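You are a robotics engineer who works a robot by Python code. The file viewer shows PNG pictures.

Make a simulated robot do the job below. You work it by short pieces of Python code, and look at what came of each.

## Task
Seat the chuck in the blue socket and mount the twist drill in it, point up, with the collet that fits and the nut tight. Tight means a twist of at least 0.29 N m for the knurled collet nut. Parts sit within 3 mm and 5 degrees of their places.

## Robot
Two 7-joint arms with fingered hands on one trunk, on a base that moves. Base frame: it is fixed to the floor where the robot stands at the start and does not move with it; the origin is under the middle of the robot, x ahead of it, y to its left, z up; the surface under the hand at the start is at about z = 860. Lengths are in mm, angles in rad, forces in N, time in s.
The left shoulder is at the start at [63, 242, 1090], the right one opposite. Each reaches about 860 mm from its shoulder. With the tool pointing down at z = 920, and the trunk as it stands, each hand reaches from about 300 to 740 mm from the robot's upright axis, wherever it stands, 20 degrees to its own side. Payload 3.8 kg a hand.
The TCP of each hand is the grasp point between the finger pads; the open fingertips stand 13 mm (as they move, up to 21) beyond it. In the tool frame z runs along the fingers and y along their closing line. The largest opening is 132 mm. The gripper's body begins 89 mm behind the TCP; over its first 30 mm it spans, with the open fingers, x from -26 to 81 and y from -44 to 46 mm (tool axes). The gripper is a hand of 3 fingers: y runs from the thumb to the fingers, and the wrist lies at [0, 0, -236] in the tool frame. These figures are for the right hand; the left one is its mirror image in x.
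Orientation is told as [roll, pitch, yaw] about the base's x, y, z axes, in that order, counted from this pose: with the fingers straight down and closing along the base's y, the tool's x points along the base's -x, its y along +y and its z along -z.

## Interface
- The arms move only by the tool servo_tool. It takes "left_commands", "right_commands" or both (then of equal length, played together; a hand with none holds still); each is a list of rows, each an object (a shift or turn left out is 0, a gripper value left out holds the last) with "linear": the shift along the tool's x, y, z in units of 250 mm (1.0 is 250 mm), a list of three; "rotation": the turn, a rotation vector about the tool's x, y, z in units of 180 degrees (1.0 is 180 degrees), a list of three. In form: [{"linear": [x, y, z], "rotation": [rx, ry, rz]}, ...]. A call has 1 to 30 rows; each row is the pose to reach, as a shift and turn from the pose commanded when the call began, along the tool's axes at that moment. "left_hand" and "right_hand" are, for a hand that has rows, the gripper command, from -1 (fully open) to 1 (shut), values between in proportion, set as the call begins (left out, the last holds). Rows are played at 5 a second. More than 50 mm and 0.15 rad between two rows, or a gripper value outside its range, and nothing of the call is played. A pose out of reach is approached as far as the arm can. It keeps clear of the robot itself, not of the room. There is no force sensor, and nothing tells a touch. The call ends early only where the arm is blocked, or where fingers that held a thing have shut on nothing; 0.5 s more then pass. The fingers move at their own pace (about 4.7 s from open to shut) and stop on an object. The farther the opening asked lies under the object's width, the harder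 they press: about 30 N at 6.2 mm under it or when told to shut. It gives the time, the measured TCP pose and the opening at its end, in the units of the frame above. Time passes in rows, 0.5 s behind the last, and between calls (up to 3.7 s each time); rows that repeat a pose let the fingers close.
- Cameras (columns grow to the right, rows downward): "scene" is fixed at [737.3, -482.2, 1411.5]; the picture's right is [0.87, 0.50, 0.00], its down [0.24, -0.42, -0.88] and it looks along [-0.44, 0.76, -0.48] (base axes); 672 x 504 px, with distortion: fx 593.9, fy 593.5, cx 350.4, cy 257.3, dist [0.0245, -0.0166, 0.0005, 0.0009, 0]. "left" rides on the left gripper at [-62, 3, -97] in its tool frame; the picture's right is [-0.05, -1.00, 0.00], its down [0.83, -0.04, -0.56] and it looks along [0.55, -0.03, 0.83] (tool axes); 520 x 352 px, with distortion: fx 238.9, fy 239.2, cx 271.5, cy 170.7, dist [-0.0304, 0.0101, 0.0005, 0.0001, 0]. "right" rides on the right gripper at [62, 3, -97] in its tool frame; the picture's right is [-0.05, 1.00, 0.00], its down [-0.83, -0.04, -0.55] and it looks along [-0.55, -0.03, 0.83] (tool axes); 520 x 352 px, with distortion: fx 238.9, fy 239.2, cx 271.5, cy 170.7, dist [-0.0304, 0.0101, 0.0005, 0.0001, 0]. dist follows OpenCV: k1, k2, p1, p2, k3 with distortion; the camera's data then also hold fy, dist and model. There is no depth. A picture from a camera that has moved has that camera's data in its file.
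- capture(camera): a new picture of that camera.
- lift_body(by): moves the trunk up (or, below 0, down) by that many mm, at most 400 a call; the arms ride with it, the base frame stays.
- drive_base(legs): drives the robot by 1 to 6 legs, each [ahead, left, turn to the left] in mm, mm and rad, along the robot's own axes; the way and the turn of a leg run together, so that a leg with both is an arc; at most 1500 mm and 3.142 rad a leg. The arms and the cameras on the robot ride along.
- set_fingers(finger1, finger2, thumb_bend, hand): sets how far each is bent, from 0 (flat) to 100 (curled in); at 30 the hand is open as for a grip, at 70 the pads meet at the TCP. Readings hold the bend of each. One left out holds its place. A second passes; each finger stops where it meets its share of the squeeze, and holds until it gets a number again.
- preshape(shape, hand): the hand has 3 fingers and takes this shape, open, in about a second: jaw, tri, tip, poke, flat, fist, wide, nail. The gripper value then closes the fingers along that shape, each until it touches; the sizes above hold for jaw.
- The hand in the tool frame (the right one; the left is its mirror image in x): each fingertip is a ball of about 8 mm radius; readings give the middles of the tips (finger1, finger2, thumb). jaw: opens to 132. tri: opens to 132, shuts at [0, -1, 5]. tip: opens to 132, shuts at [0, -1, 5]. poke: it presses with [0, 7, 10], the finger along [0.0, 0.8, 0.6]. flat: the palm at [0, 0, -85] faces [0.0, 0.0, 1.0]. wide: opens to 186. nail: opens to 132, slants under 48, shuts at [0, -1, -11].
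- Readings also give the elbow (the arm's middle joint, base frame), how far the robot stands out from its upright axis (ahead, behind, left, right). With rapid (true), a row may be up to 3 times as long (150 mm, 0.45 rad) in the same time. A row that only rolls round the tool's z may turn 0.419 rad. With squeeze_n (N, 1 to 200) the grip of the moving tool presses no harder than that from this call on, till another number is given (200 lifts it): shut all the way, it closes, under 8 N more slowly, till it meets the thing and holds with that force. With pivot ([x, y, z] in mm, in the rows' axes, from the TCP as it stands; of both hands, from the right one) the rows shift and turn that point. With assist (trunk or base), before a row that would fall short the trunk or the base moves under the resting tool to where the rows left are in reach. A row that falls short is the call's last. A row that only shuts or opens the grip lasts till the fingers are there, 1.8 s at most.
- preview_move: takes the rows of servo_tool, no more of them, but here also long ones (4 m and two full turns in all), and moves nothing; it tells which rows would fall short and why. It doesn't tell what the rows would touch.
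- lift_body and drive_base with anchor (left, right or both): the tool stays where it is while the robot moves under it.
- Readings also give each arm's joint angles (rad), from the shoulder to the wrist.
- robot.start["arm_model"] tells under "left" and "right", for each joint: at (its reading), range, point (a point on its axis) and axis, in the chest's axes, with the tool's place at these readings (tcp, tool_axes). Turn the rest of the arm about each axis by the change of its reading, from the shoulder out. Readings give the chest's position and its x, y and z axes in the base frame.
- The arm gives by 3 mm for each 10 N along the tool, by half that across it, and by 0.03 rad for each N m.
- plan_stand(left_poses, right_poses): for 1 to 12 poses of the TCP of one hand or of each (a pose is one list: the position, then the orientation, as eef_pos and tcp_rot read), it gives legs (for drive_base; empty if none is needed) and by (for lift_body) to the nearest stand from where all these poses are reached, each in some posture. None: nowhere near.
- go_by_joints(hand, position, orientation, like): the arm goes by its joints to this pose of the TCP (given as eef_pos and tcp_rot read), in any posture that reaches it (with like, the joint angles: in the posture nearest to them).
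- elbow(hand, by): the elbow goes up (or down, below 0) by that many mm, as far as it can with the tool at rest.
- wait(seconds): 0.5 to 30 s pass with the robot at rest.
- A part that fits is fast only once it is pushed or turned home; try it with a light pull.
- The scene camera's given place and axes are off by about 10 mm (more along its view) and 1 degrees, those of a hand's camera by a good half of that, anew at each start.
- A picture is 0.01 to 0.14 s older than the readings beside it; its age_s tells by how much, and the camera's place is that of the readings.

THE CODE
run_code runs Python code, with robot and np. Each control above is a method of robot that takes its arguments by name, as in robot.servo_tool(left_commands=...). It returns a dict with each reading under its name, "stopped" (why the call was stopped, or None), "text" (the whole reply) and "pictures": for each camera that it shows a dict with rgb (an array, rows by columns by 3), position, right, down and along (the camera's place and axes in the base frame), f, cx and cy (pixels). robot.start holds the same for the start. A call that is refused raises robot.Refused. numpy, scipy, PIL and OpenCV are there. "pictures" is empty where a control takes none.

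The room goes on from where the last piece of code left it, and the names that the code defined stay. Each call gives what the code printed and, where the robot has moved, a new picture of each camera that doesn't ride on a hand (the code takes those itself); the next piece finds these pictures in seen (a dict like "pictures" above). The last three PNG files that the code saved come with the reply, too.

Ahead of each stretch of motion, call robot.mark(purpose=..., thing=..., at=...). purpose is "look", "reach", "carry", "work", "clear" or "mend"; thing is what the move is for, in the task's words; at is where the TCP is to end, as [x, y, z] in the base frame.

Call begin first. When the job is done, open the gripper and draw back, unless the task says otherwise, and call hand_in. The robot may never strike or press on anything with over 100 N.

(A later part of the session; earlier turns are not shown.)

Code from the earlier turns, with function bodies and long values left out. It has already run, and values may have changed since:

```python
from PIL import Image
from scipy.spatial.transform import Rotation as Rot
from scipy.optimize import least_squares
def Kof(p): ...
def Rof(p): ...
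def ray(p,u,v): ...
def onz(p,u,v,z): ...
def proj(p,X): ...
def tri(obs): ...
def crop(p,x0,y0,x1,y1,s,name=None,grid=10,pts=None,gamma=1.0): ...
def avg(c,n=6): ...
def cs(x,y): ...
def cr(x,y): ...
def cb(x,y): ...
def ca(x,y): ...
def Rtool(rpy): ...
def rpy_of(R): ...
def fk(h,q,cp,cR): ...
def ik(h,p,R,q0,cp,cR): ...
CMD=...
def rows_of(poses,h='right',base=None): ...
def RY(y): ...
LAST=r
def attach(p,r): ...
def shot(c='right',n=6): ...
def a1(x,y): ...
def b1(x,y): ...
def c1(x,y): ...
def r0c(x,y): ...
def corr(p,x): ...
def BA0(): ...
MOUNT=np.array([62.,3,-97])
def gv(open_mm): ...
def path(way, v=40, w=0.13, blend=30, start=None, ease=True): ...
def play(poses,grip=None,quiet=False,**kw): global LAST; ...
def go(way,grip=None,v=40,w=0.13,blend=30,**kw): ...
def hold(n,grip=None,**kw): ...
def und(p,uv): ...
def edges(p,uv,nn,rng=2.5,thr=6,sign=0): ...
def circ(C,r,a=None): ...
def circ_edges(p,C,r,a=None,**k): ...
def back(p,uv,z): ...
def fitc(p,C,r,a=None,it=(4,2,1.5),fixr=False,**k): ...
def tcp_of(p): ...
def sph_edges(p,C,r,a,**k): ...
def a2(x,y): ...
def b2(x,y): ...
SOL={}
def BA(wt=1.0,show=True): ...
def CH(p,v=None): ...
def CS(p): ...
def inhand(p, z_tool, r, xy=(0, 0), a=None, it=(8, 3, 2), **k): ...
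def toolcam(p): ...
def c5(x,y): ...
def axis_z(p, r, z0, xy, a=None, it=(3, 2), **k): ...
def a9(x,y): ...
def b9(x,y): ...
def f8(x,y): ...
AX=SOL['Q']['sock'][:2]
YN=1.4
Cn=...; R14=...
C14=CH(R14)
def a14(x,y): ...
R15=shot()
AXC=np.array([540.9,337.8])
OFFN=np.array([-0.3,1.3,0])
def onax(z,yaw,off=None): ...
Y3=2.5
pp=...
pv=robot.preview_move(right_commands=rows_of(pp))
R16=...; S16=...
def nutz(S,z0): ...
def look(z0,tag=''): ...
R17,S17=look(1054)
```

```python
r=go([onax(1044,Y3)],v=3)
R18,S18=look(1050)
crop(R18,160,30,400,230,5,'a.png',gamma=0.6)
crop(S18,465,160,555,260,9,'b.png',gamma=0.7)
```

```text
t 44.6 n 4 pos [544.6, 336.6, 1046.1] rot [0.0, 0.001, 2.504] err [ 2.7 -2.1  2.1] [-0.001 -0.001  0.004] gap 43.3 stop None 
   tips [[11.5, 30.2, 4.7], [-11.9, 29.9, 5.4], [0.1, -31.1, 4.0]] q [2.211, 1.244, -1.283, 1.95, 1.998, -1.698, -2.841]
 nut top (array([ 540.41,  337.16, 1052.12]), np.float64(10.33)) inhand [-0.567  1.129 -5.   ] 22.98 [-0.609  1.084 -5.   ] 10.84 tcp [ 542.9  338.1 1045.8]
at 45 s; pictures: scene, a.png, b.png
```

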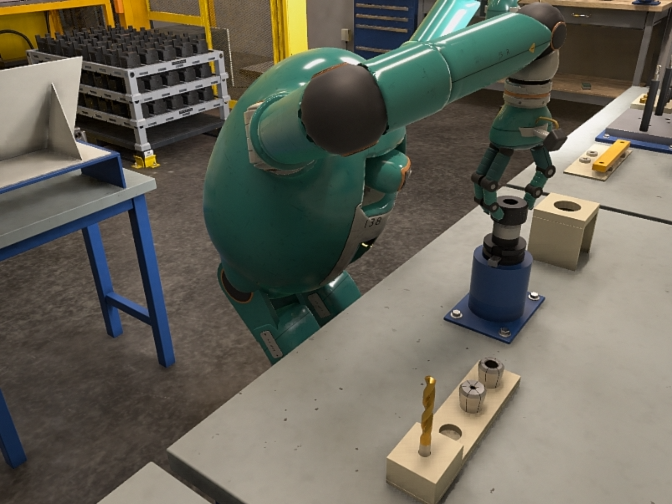

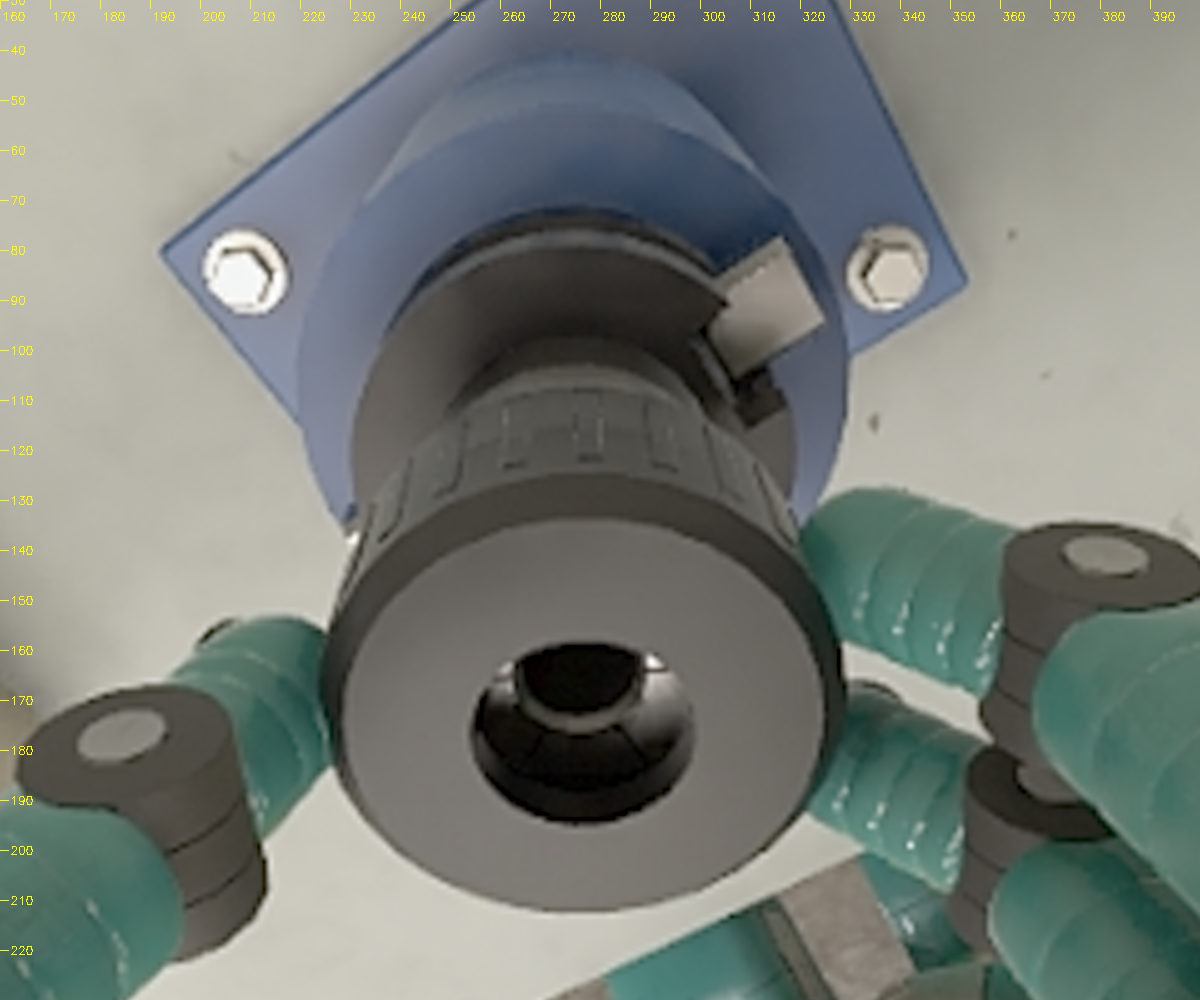

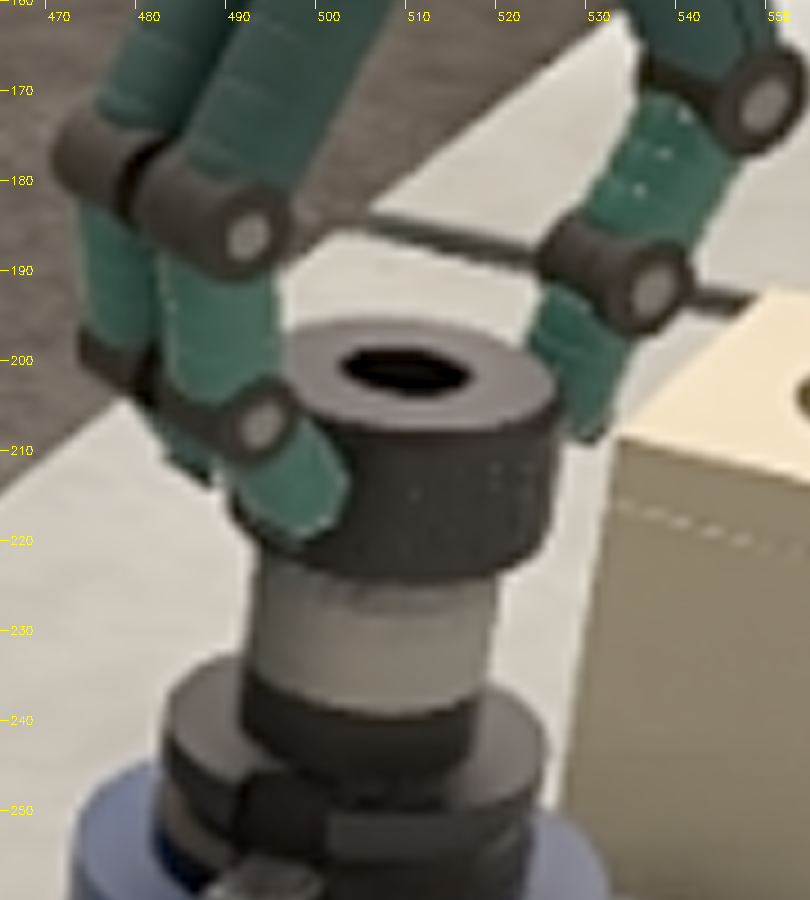

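```python
def turn(y0,y1,z0,z1,w=0.3,off=None):
    n=int(np.ceil(abs(y1-y0)/w+1));vel=np.ones(n);vel[0]=vel[-1]=0.5;s=np.cumsum(vel)/vel.sum()
    return [onax(z0+(z1-z0)*t,y0+(y1-y0)*t,off) for t in s]
robot.mark(purpose='work',thing='collet nut',at=list(onax(1044,-0.5)[0]))
try:
    r=play(turn(Y3,-0.5,1044.5,1044.2,0.3)); WMAX=0.3
except robot.Refused as e:
    print('refused',e); WMAX=0.148
    r=play(turn(Y3,-0.5,1044.5,1044.2,WMAX))
R19,S19=look(1051)
Image.fromarray(np.vstack([crop(s,200,95,360,215,5,gamma=0.5) for s in (R18,R19)])).save('a.png')
crop(S19,465,160,555,260,9,'b.png',gamma=0.7)
```

```text
t 47.2 n 11 pos [541.4, 336.8, 1043.6] rot [0.001, 0.001, -0.5] err [ 1.4 -0.  -0.6] [ 0.001  0.    -0.   ] gap 43.3 stop None 
   tips [[11.5, 30.2, 4.7], [-11.9, 29.9, 5.4], [0.1, -31.1, 4.0]] q [2.505, 1.274, -1.665, 1.963, 2.098, -1.522, 0.073]
 nut top (array([ 540.41,  337.16, 1051.49]), np.float64(10.38)) inhand [-10.126   8.648  -5.   ] 23.74 [-10.155   8.045  -5.   ] 11.54 tcp [ 539.4  336.3 1045.4]
at 47 s; pictures: scene, a.png, b.png
```

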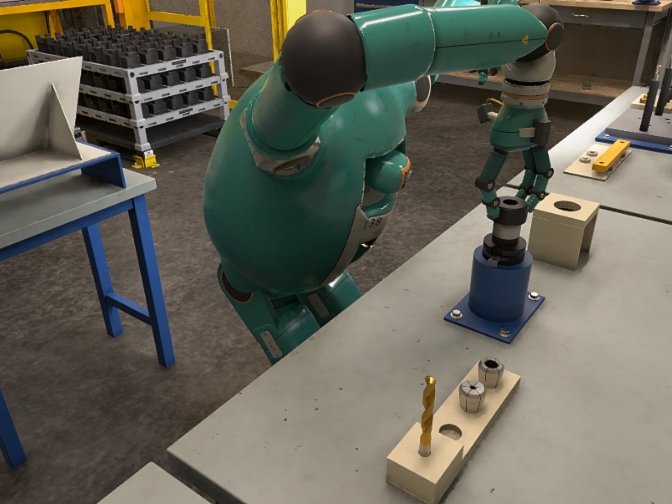

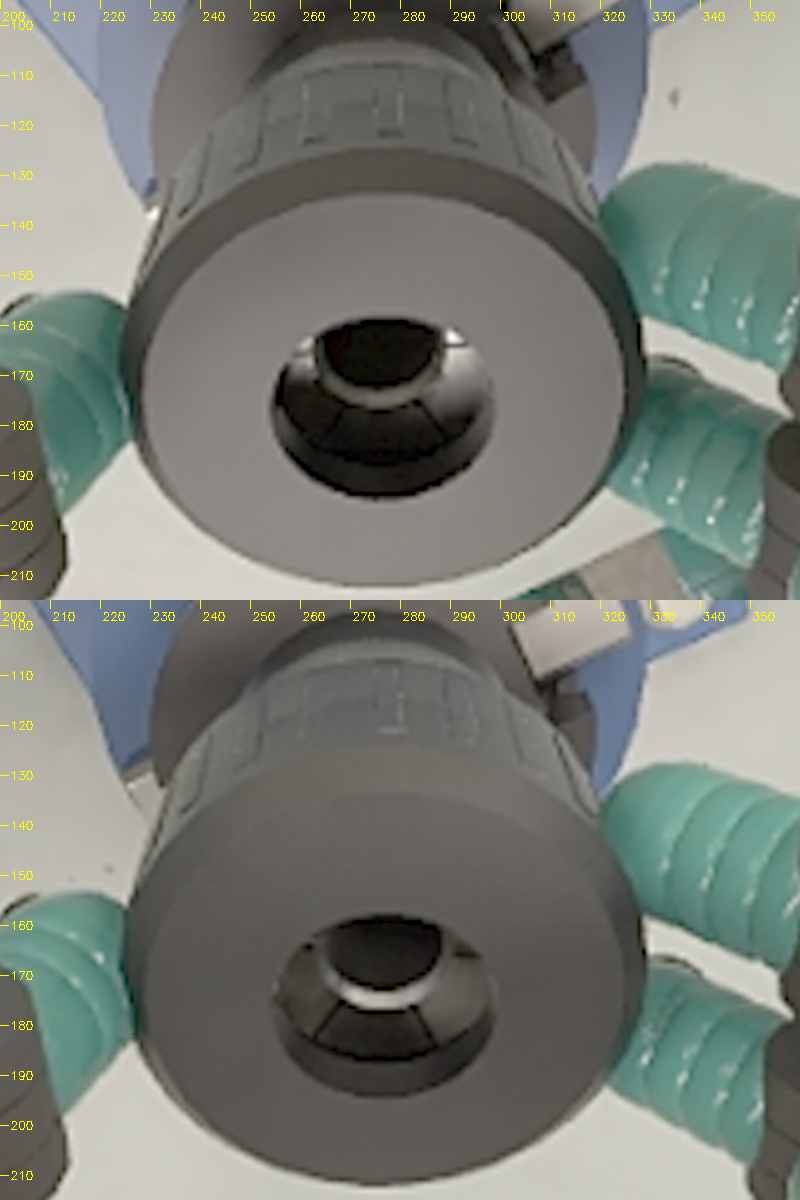

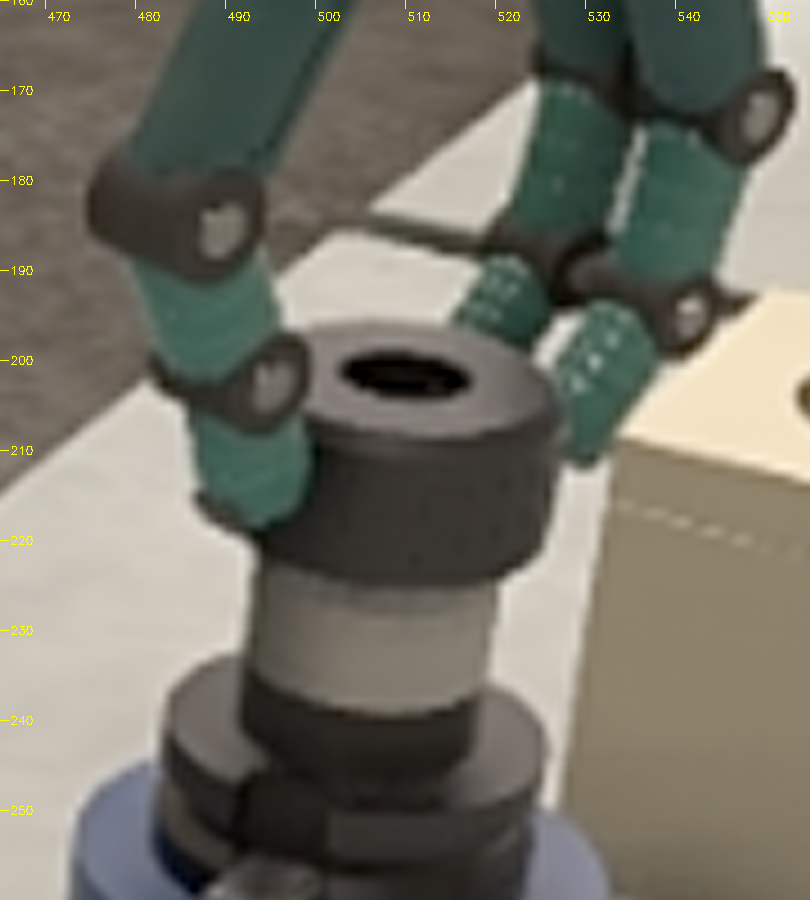

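```python
T16=toolcam(R16)
for z in [0,1,2,3,4]: print(z,back(T16,[(277,30+754/5)],z))
r=play(turn(-0.5,-3.3,1044.6,1044.4,WMAX))
R20,S20=look(1051)
Image.fromarray(np.vstack([crop(s,200,95,360,215,5,gamma=0.5) for s in (R19,R20)])).save('a.png')
crop(S20,465,160,555,260,9,'b.png',gamma=0.7)
```

```text
0 [[-6.14   1.201  0.   ]]
1 [[-6.864  1.192  1.   ]]
2 [[-7.588  1.183  2.   ]]
3 [[-8.312  1.175  3.   ]]
4 [[-9.036  1.166  4.   ]]
t 49.7 n 11 pos [541.9, 337.3, 1044.2] rot [-0.004, -0.002, 2.98] err [ 0.5 -1.7 -0.2] [ 0.004  0.001 -0.003] gap 43.2 stop None 
   tips [[11.5, 30.2, 4.7], [-11.9, 29.9, 5.4], [0.1, -31.1, 4.0]] q [2.698, 1.239, -1.92, 1.953, 2.176, -1.407, 2.805]
 nut top (array([ 540.34,  337.15, 1050.83]), np.float64(10.56)) inhand [-0.347  0.885 -5.   ] 22.93 [-0.312  0.972 -5.   ] 10.85 tcp [ 541.6  339.1 1045.8]
at 50 s; pictures: scene, a.png, b.png
```

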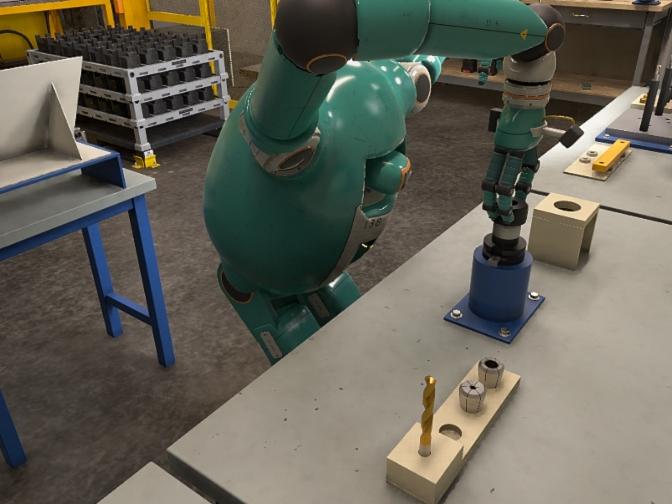

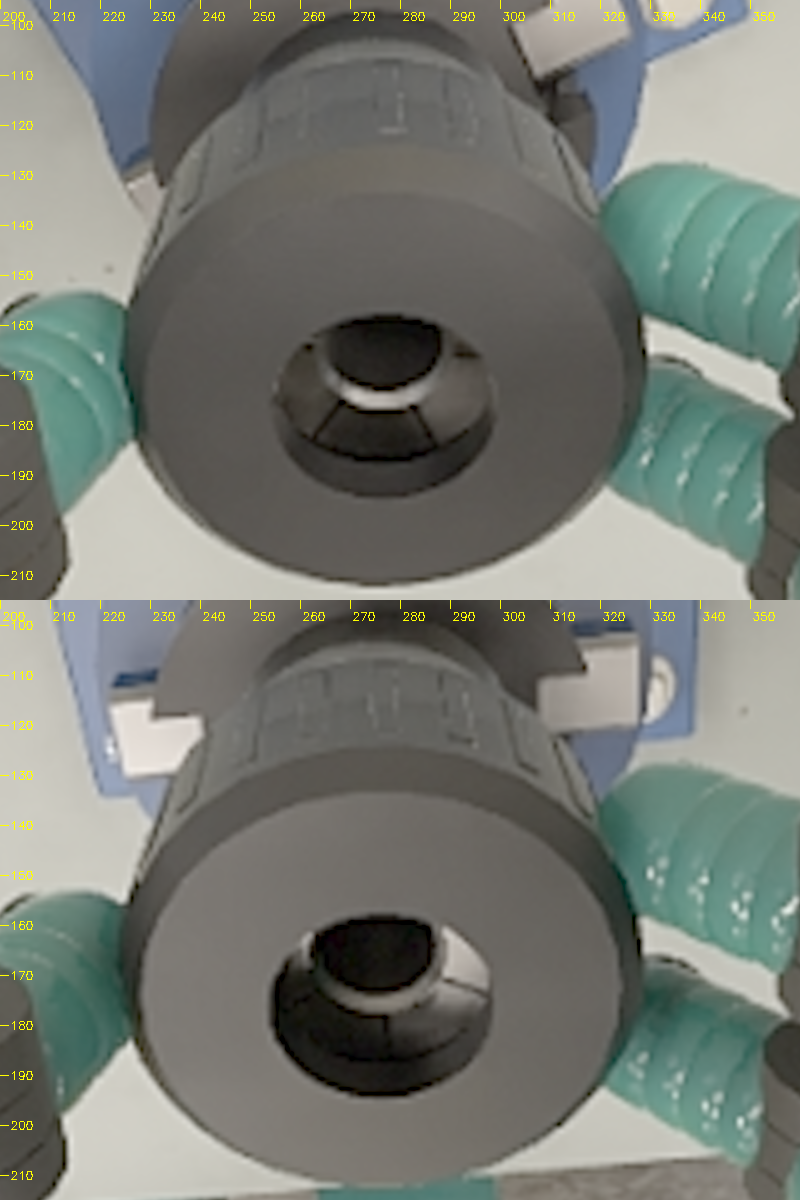

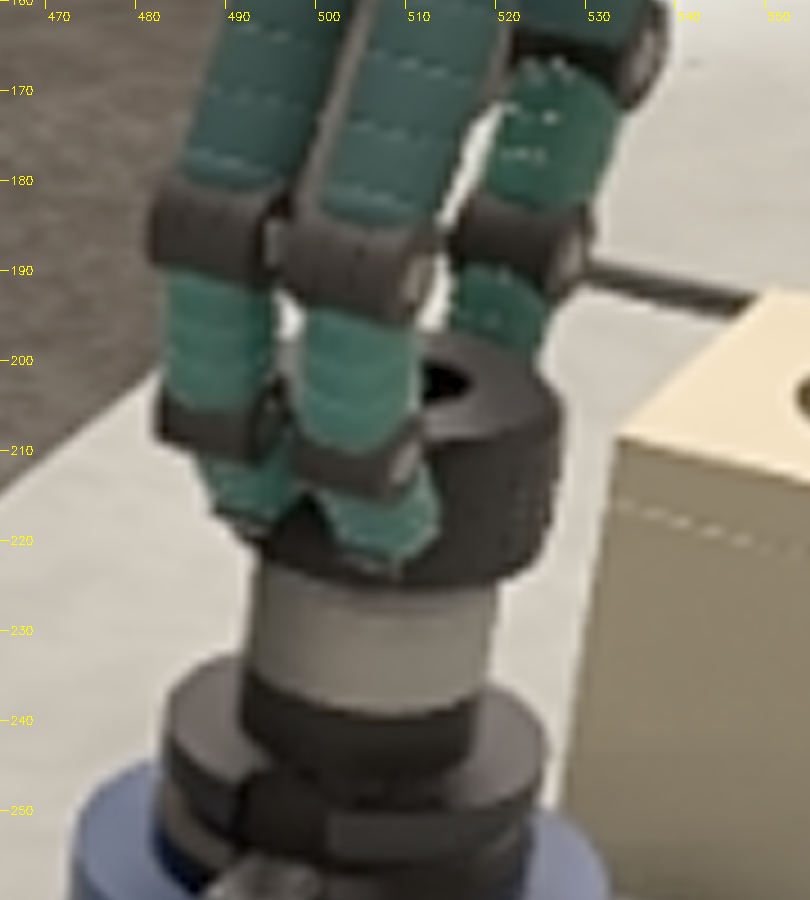

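```python
p=CMD['right'][0]
robot.mark(purpose='clear',thing='collet nut',at=[p[0],p[1],1095])
r=hold(1,grip=gv(58))
R21=shot();S21=shot('scene')
YD=-0.3
DP=np.array([573.2+0.4,-28.0+0.5]);OFFD=np.array([0,3.0,0])
g=DP-(RY(YD)@OFFD)[:2]
robot.mark(purpose='reach',thing='twist drill',at=[g[0],g[1],944])
pp=path([([p[0],p[1],1100],RY(-3.05)),([557,155,1095],RY(-1.85)),([g[0],g[1],1062],RY(YD-0.35)),([g[0],g[1],1030],RY(YD))],v=36,w=0.14,blend=18)
pv=robot.preview_move(right_commands=rows_of(pp));print(len(pp),pv['text'])
if 'every row' in pv['text'] and r['right_finger_gap']>54:
    r=play(pp)
    R22=shot();S22=shot('scene')
    print(nutz(S22,1050.8))
    crop(R22,0,0,520,352,2.5,'a.png',grid=20,gamma=0.8)
```

```text
t 50.8 n 1 pos [541.2, 339.2, 1043.4] rot [-0.002, 0.0, 2.986] err [-0.2  0.2 -1. ] [ 0.002 -0.     0.003] gap 57.6 stop None 
   tips [[12.0, 36.9, 5.1], [-12.2, 36.5, 4.7], [0.7, -38.2, 3.5]] q [2.697, 1.239, -1.922, 1.955, 2.176, -1.405, 2.801]
23 every row is in reach
right fingertips at the last pose, as now bent (base frame): [[573.0, 8.0, 1023.0], [596.0, 1.0, 1023.0], [562.0, -68.0, 1024.0]]
t 55.9 n 23 pos [572.7, -32.6, 1027.4] rot [0.0, -0.002, -0.299] err [-0.  -2.2 -2.6] [-0.001 -0.002  0.001] gap 57.4 stop None 
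   tips [[12.0, 36.9, 5.1], [-12.2, 36.5, 4.7], [0.7, -38.2, 3.5]] q [2.347, 1.794, -1.787, 1.424, 1.854, -1.71, -1.183]
(array([ 540.42,  337.16, 1050.76]), np.float64(10.43))
at 56 s; pictures: scene, a.png
```

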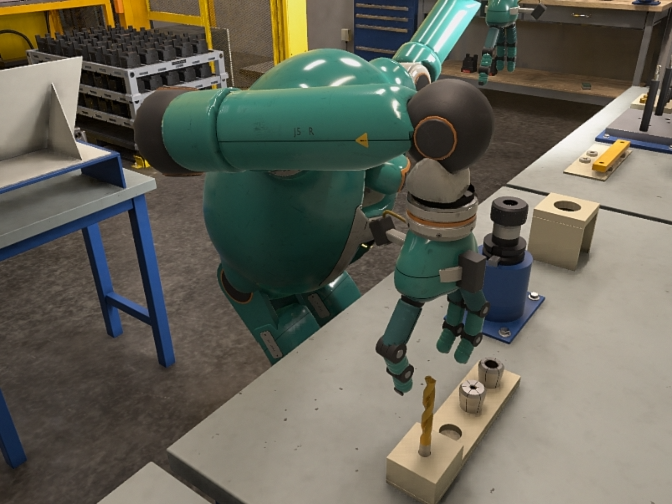

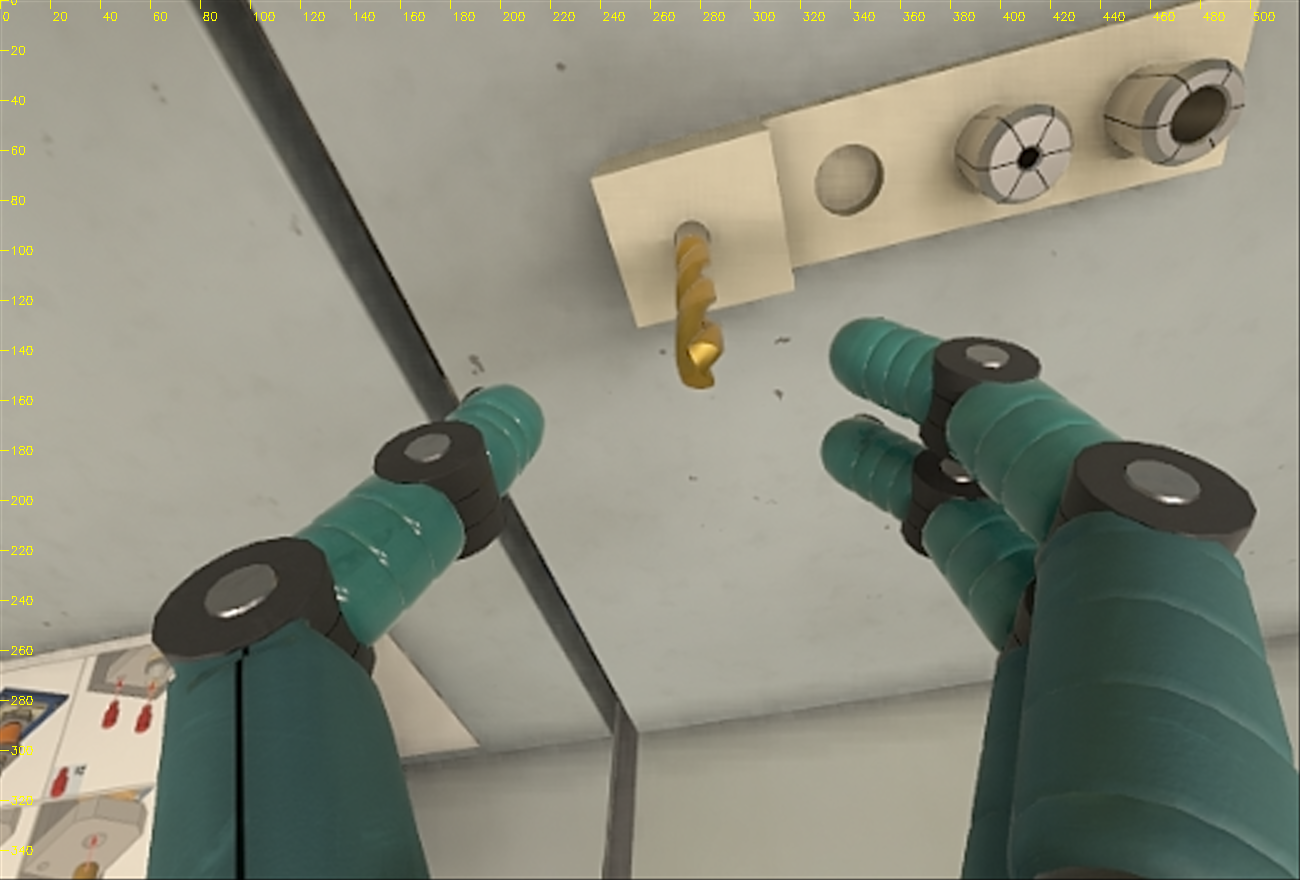

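```python
def pnp(p,pts):
    q=CH(p);X=np.array([a for a,b in pts]);uv=np.array([b for a,b in pts])
    def cam(x):
        c=dict(q);c['position']=q['position']+x[:3];c['right'],c['down'],c['along']=(Rot.from_rotvec(x[3:]).as_matrix()@Rof(q)).T;return c
    s=least_squares(lambda x:np.r_[(proj(cam(x),X)-uv).ravel()/0.35,x[:3]/1.5,x[3:]/0.002],np.zeros(6),x_scale=[1,1,1,.002,.002,.002],loss='soft_l1')
    return cam(s.x),tcp_of(p)+s.x[:3],s.x,s.fun[:-6]*0.35
X=SOL['X']
c22,t22,dx,res=pnp(R22,[(X['b1'],f8(591,179)),(X['b2'],f8(767,128)),(X['b3'],f8(795,290)),(X['b4'],f8(637,328)),(X['c2'],f8(1028.5,158)),(X['c3'],f8(1199,114)),(X['s5'],f8(782,340))])
print(t22,dx,res.round(1))
print(fitc(c22,[573.2,-27.9,901.7],6.85,a=np.r_[80:250:10],it=(2,1.5))[:2])
off=t22-CMD['right'][0];print(off)
g=np.array([573.2,-28.0])-(RY(YD)@OFFD)[:2]-off[:2]
r=go([([g[0],g[1],944],RY(YD))],grip=gv(20),v=18)
R23=shot();S23=shot('scene')
T23=toolcam(R23)
pts=np.r_[[[0,3+s,z] for s in(-6,6) for z in range(-60,45,5)]]
crop(R23,170,80,390,352,4,'a.png',gamma=0.8,pts=proj(T23,np.r_[pts,circ([0,3,41],6.85)]))
crop(S23,380,350,490,480,7,'b.png',gamma=0.8)
```

```text
[ 572.94   -32.332 1028.986] [-0.611 -0.145  0.462 -0.     0.     0.001] [-0.8  0.4  0.5  0.2 -0.2 -0.1  0.1 -0.3  0.2 -0.4 -0.1  0.1 -0.1  0.1]
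(array([573.787, -27.987, 901.7  ]), np.float64(6.987670124692747))
[ 0.226 -1.966 -1.014]
t 57.7 n 7 pos [571.7, -29.5, 941.7] rot [0.0, 0.0, -0.299] err [-0.4 -0.6 -2.3] [0.    0.    0.001] gap 19.1 stop None 
   tips [[12.5, 18.0, 5.3], [-11.7, 18.3, 5.1], [0.4, -17.4, 3.8]] q [2.173, 1.819, -1.834, 1.541, 1.857, -1.471, -1.154]
at 58 s; pictures: scene, a.png, b.png
```

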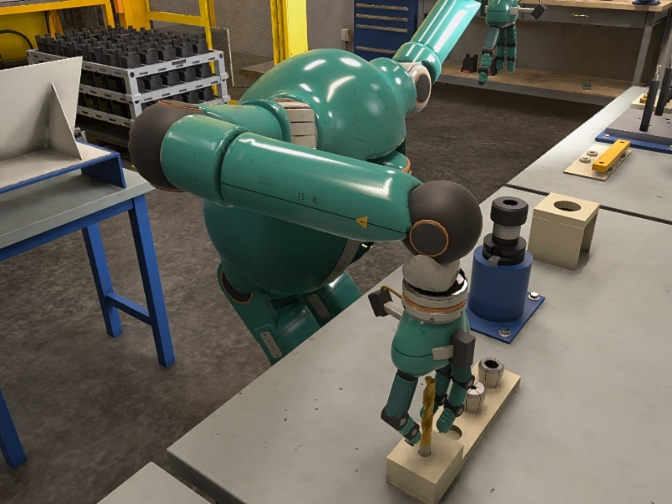

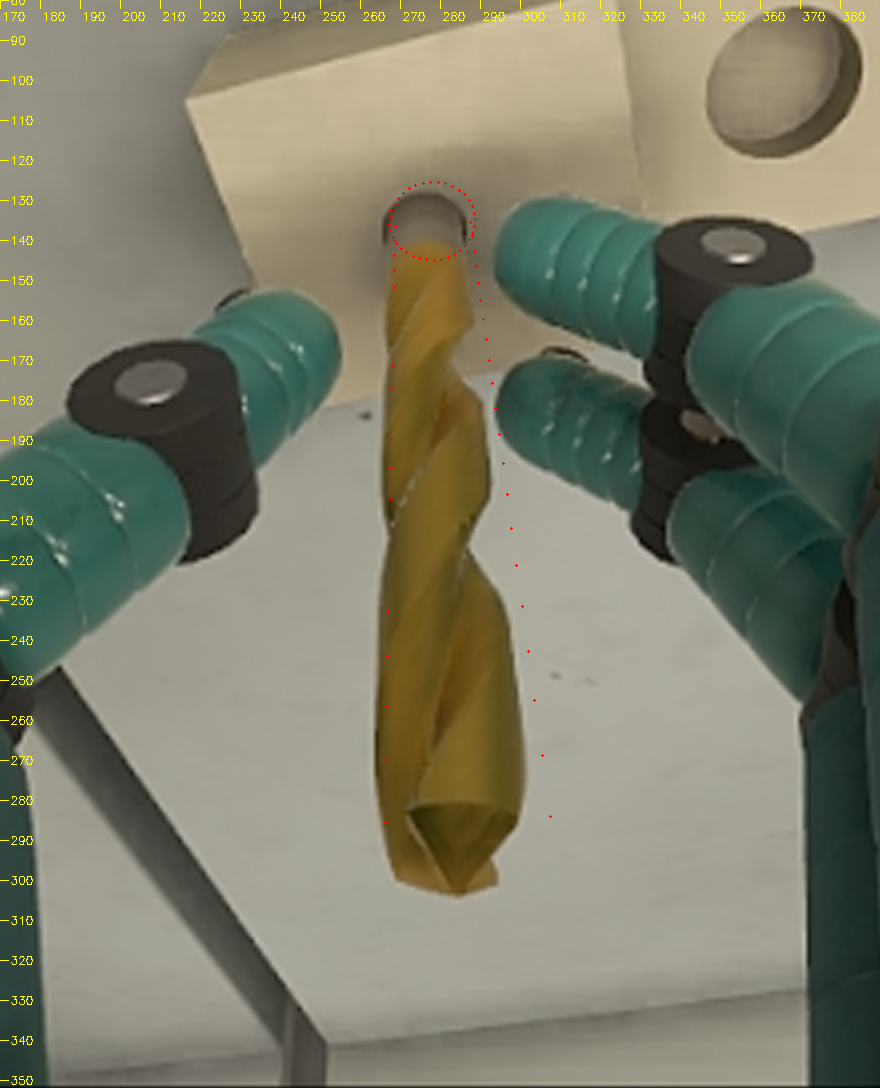

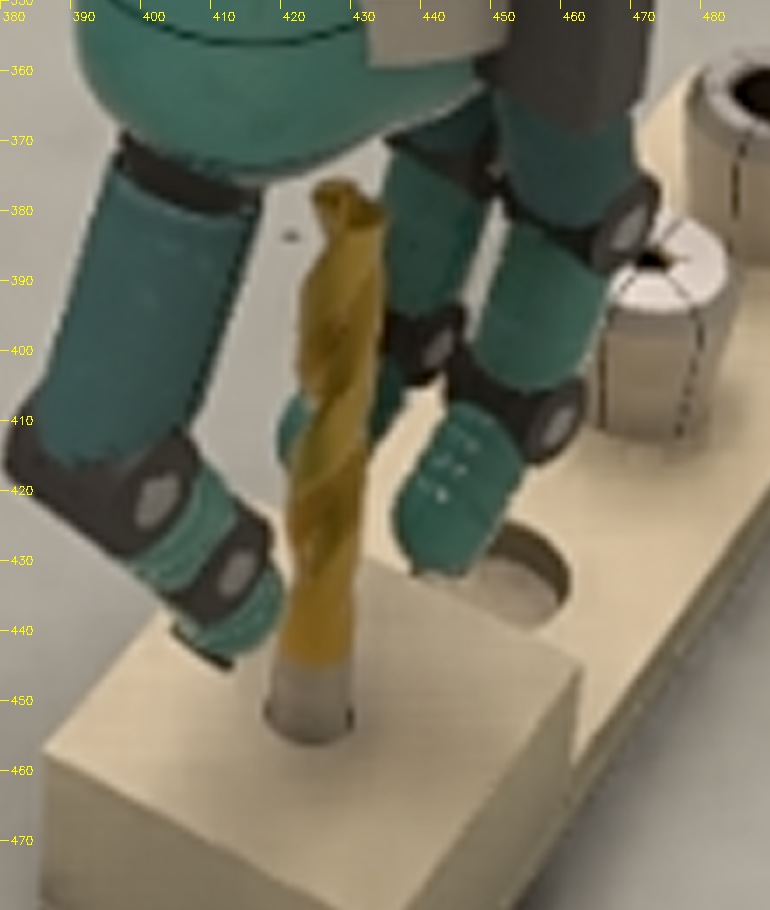

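```python
c=CH(R23)
uv=proj(c,[X[n] for n in ['b1','b2','b3','b4','c2','c3']]);print(uv)
ims=[crop(R23,int(u)-12,int(v)-12,int(u)+12,int(v)+12,16,grid=4,gamma=0.9) for u,v in uv[[0,1,4]]]
Image.fromarray(np.hstack(ims)).save('a.png')
for z in [40,41,42]: print(z,inhand(R23,z,6.9,xy=(-1.4,1.9),a=np.r_[-90:95:10],it=(2,1.5),sign=1)[:2])
print(tcp_of(R23),CMD['right'][0])
```

```text
[[215.768 104.142]
 [324.401  74.293]
 [336.276 162.406]
 [246.797 181.602]
 [483.553  91.604]
 [596.767  64.877]]
40 (array([-1.132,  1.692, 40.   ]), np.float64(6.86253618405766))
41 (array([-1.621,  1.679, 41.   ]), np.float64(6.9204067751932925))
42 (array([-2.074,  1.687, 42.   ]), np.float64(6.946756548739673))
[572.065 -30.03  943.   ] [572.087 -28.9   944.   ]
at 58 s; pictures: a.png
```

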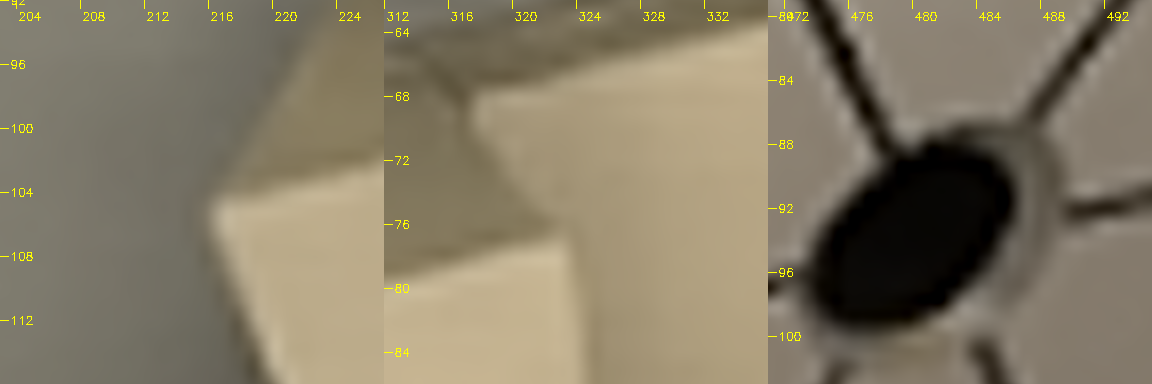

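```python
p=CMD['right'][0]+RY(YD)@np.array([-1.4,-1.0,0])
r=play([(p,RY(YD))]*7,grip=1.0,squeeze_n=7)
print(r['right_bend'])
R24=shot();S24=shot('scene')
pts=np.r_[[[0,3+s,z] for s in(-6,6) for z in range(-60,45,5)]]
crop(R24,170,80,390,352,4,'a.png',gamma=0.8,pts=proj(T23,np.r_[pts,circ([0,3,41],6.85)]))
crop(S24,380,350,490,480,7,'b.png',gamma=0.8)
```

```text
t 59.2 n 7 pos [572.3, -31.4, 941.9] rot [0.0, 0.0, -0.299] err [-0.8 -1.1 -2.1] [0.    0.    0.001] gap 1.5 stop None 
   tips [[11.9, 6.0, 4.9], [-11.9, 8.0, 5.5], [0.0, -8.6, 3.5]] q [2.171, 1.815, -1.834, 1.532, 1.859, -1.471, -1.161]
[70.0, 70.0, 69.0]
at 59 s; pictures: scene, a.png, b.png
```

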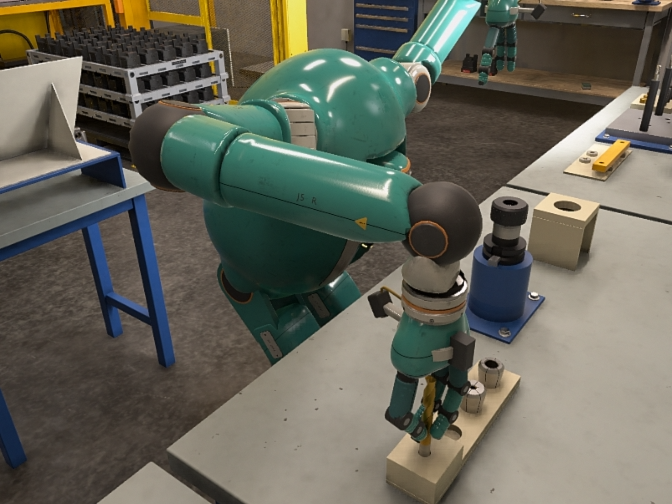

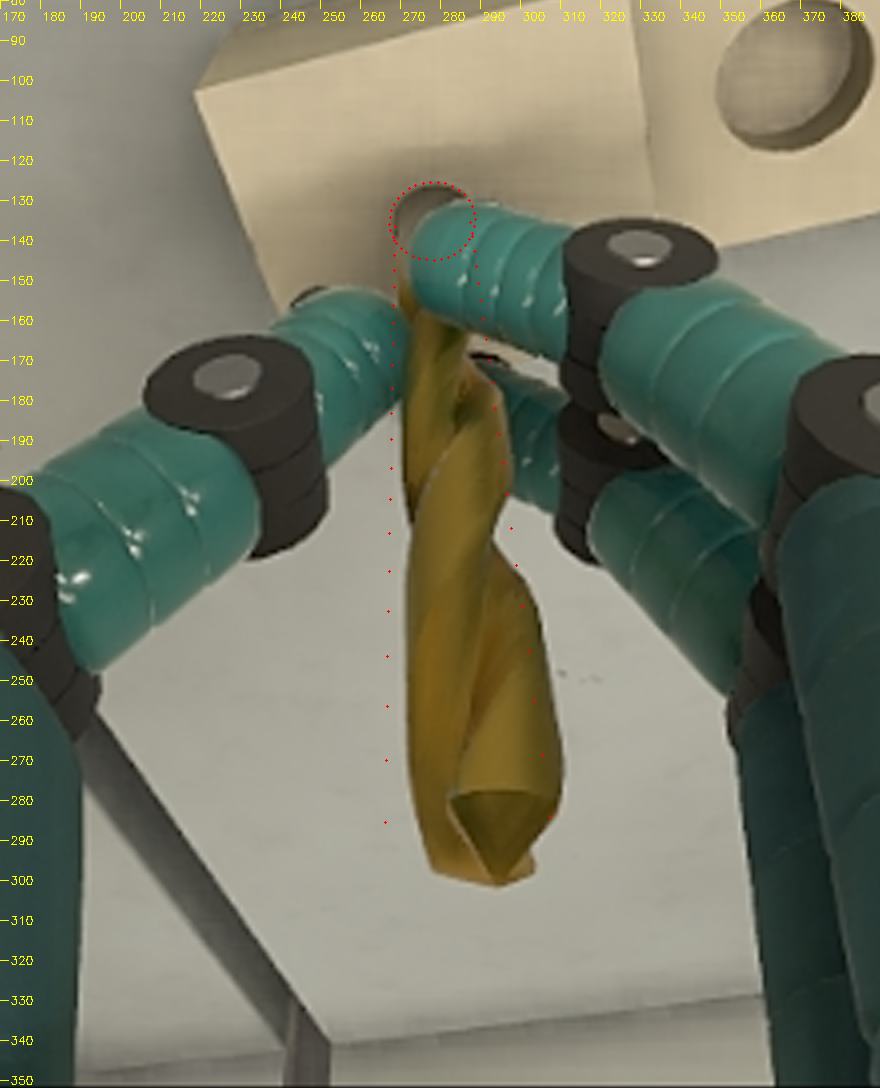

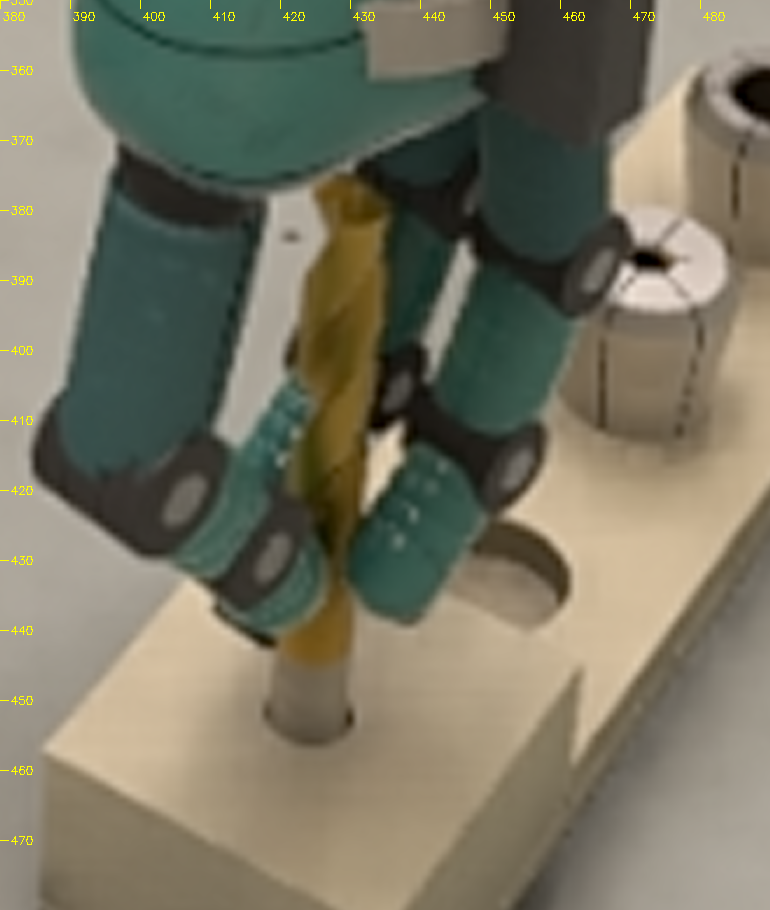

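```python
robot.mark(purpose='carry',thing='twist drill',at=[543,338,1077])
p=CMD['right'][0].copy()
r=go([([p[0],p[1],992],RY(YD))],v=10)
R25=shot();S25=shot('scene')
pts=np.r_[[[0,3+s,z] for s in(-6,6) for z in range(-60,80,5)]]
crop(R25,170,80,390,352,4,'a.png',gamma=0.8,pts=proj(T23,pts))
crop(S25,380,320,490,480,6,'b.png',gamma=0.8)
```

```text
t 61.0 n 7 pos [573.8, -31.3, 989.5] rot [0.0, -0.002, -0.299] err [ 0.7 -1.  -2.5] [-0.001 -0.002  0.001] gap 1.5 stop None 
   tips [[11.9, 6.0, 4.9], [-11.9, 8.0, 5.5], [0.3, -9.2, 3.8]] q [2.225, 1.81, -1.756, 1.482, 1.854, -1.613, -1.168]
at 61 s; pictures: scene, a.png, b.png
```

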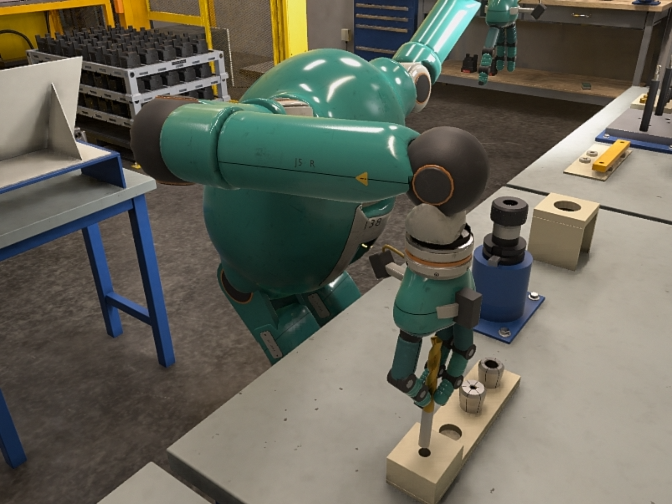

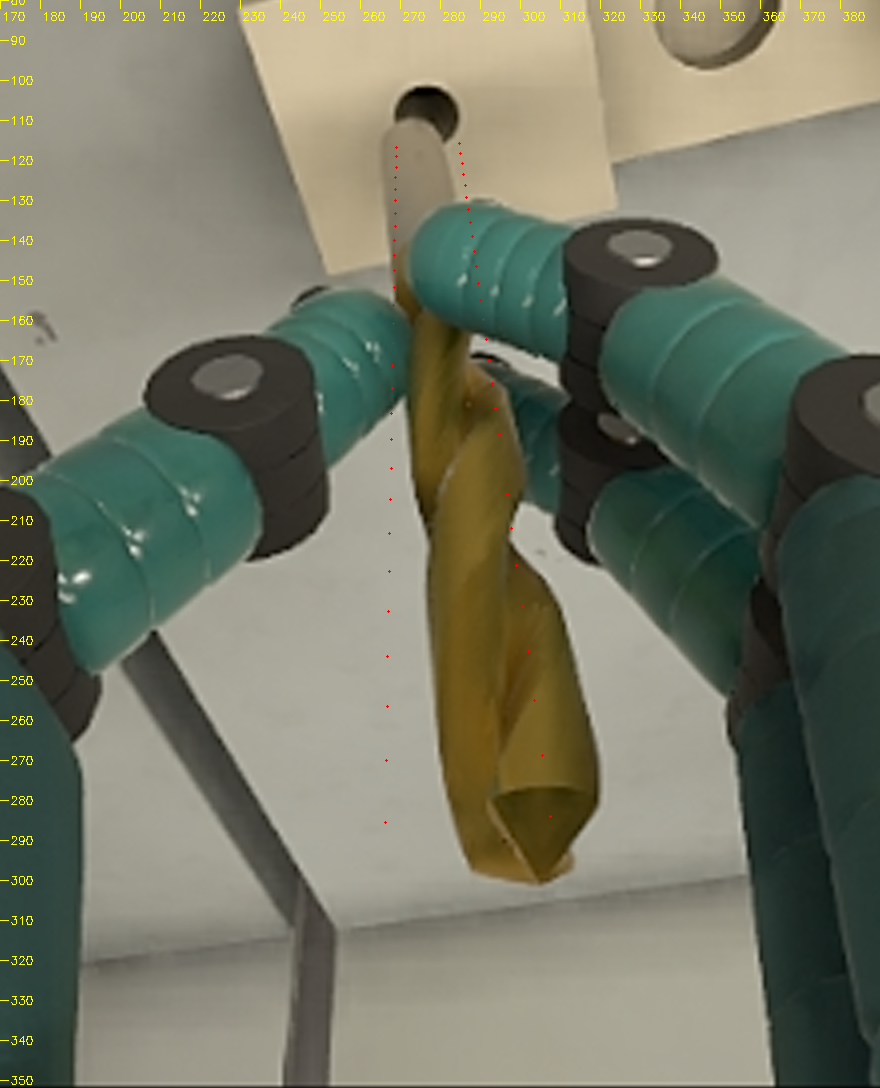

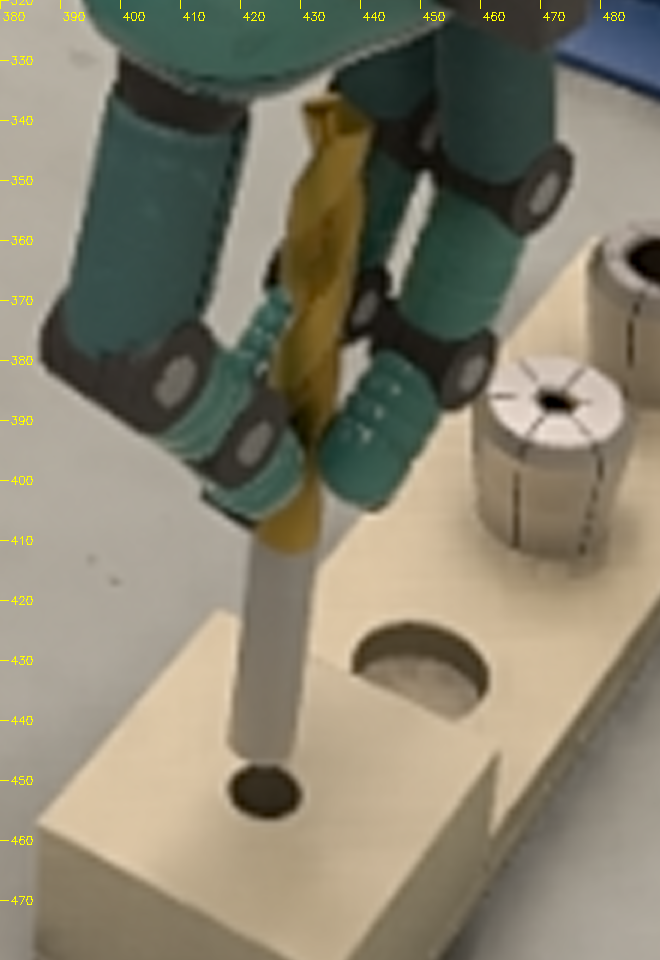

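```python
def h4(x,y): return (170+x/4,80+y/4)
c=CH(R25)
hc=fitc(c,[573.3,-27.9,901.7],6.85,a=np.r_[60:260:10],it=(4,2),sign=1);print('hole',hc[:2],tcp_of(R25))
c25,t25,dx,res=pnp(R25,[(X['b4'],h4(329,274)),(X['b3'],h4(618,207)),(np.array([573.5,-27.95,901.7]),proj(c,hc[0])[0])]);print(t25,dx,res)
Bw,e=tri([(c25,273.6,116.7),(CS(S25),423.6,443.0)]);print(Bw,e)
Bt=R25['R'].T@(Bw-t25);print('bottom',Bt)
f23=back(T23,[h4(408,805),h4(458,895),h4(520,805)],-60.5);f25=back(T23,[h4(488,792),h4(543,883),h4(599,786)],-60.5)
print(f23,(f25-f23));Tt=np.array([-1.6,1.8,-60.5])+(f25-f23).mean(0);print('top',Tt)
DA=(Bt-Tt)/np.linalg.norm(Bt-Tt);print(DA,np.degrees(np.arccos(DA[2])))
print('top in scene',proj(CS(S25),t25+R25['R']@Tt),(380+338/6,320+122/6))
def tilted(z,yaw,th,off=np.array([0,1.3,5.])):
    # ball-centre point 'off' (tool frame) on the chuck's axis at height z; wrist leans to the tool's +x side
    R=RY(yaw)@Rot.from_rotvec([0,-th,0]).as_matrix()
    return (np.array([AXC[0],AXC[1],z])-R@off,R)
p_,R_=tilted(1038,0,0.45);print(p_,p_+R_@[0,0,-236],p_+R_@MOUNT)
cpn=np.array(LAST['chest position']);cRn=np.array(LAST['chest axes']).T
q=np.array([2.3,1.25,-1.4,1.95,2.0,-1.7,-2.8])
for y in np.arange(2.4,-3.4,-0.4):
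    q,e=ik('right',*tilted(1038,y,0.45),q,cpn,cRn);print(round(y,1),q,round(e,1))
```

```text
hole (array([574.874, -28.176, 901.7  ]), np.float64(6.612341752779087)) [574.451 -31.287 991.024]
[573.175 -31.226 991.549] [-1.275  0.061  0.525 -0.     0.    -0.   ] [-0.15   0.196 -0.056  0.082  0.187 -0.369]
[573.076 -30.707 917.321] [np.float64(0.1), np.float64(0.1)]
bottom [ 0.396  0.467 74.227]
[[  2.848  -1.148 -60.5  ]
 [ -9.611   2.081 -60.5  ]
 [  2.362   6.748 -60.5  ]] [[1.24  5.647 0.   ]
 [1.357 6.569 0.   ]
 [1.947 5.448 0.   ]]
top [ -0.086   7.688 -60.5  ]
[ 0.004 -0.054  0.999] 3.0748541469795554
top in scene [[436.537 339.159]] (436.3333333333333, 340.3333333333333)
[ 538.725  336.5   1042.502] [ 436.073  336.5   1255.008] [ 440.706  339.5   1102.878]
2.4 [ 2.072  1.282 -1.269  1.706  2.313 -1.673 -2.992] 0.0
2.0 [ 2.083  1.414 -1.289  1.847  2.297 -1.484 -2.633] 0.0
1.6 [ 2.114  1.528 -1.311  2.004  2.217 -1.315 -2.217] 0.0
1.2 [ 2.164  1.597 -1.329  2.157  2.066 -1.208 -1.719] 0.0
0.8 [ 2.229  1.599 -1.342  2.282  1.876 -1.207 -1.155] 0.0
0.4 [ 2.304  1.522 -1.365  2.355  1.724 -1.316 -0.587] 0.0
0.0 [ 2.381  1.388 -1.411  2.358  1.664 -1.476 -0.072] 0.0
-0.4 [ 2.445  1.239 -1.476  2.288  1.691 -1.621  0.369] 0.0
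-0.8 [ 2.485  1.111 -1.544  2.165  1.774 -1.727  0.738] 0.0
-1.2 [ 2.503  1.017 -1.61   2.012  1.884 -1.799  1.054] 0.0
-1.6 [ 2.508  0.958 -1.674  1.854  2.006 -1.843  1.338] 0.0
-2.0 [ 2.504  0.933 -1.735  1.712  2.134 -1.861  1.61 ] 0.0
-2.4 [ 2.499  0.944 -1.794  1.605  2.263 -1.849  1.885] 0.0
-2.8 [ 2.501  0.99  -1.853  1.551  2.384 -1.799  2.171] 0.0
-3.2 [ 2.518  1.069 -1.913  1.559  2.486 -1.703  2.47 ] 0.0
at 61 s; pictures: none, as the robot has not moved
```

```python
def drillpose(zb,yaw,B=None,D=None,xy=None):
    B=Bt if B is None else B;D=DA if D is None else D;xy=AXC if xy is None else xy
    ax=np.cross(D,[0,0,1.]);Rc=Rot.from_rotvec(ax/np.linalg.norm(ax)*np.arccos(D[2])).as_matrix()
    R=RY(yaw)@Rc;return (np.array([xy[0],xy[1],zb])-R@B,R)
YI=2.0
print(drillpose(1058,YI)[1]@DA)
p=CMD['right'][0].copy()
robot.mark(purpose='carry',thing='twist drill',at=list(drillpose(1002,YI)[0]))
pp=path([([p[0]-2,p[1]+15,1045],RY(YD+0.15)),([546,285,1155],RY(YI-0.35)),drillpose(1085,YI-0.12),drillpose(1058,YI)],v=30,w=0.135,blend=18)
pv=robot.preview_move(right_commands=rows_of(pp));print(len(pp),pv['text'])
if 'every row' in pv['text']:
    r=play(pp)
    R26=shot();S26=shot('scene',10)
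    crop(R26,170,40,390,352,3.5,'a.png',gamma=0.7)
    crop(S26,475,100,555,230,8,'b.png',gamma=0.7)
    crop(R26,235,75,315,150,12,'c.png',gamma=0.6)
```

```text
[ 0.  0. -1.]
20 every row is in reach
right fingertips at the last pose, as now bent (base frame): [[544.0, 325.0, 1125.0], [533.0, 346.0, 1125.0], [554.0, 343.0, 1126.0]]
t 65.5 n 20 pos [545.9, 337.8, 1128.9] rot [0.054, -0.004, 2.001] err [ 1.  -2.  -3.2] [0.    0.001 0.001] gap 1.5 stop None 
   tips [[11.9, 6.0, 4.9], [-11.9, 8.0, 5.5], [0.3, -9.2, 3.8]] q [2.473, 1.19, -1.424, 1.71, 2.175, -1.833, -2.45]
at 65 s; pictures: scene, a.png, b.png, c.png
```

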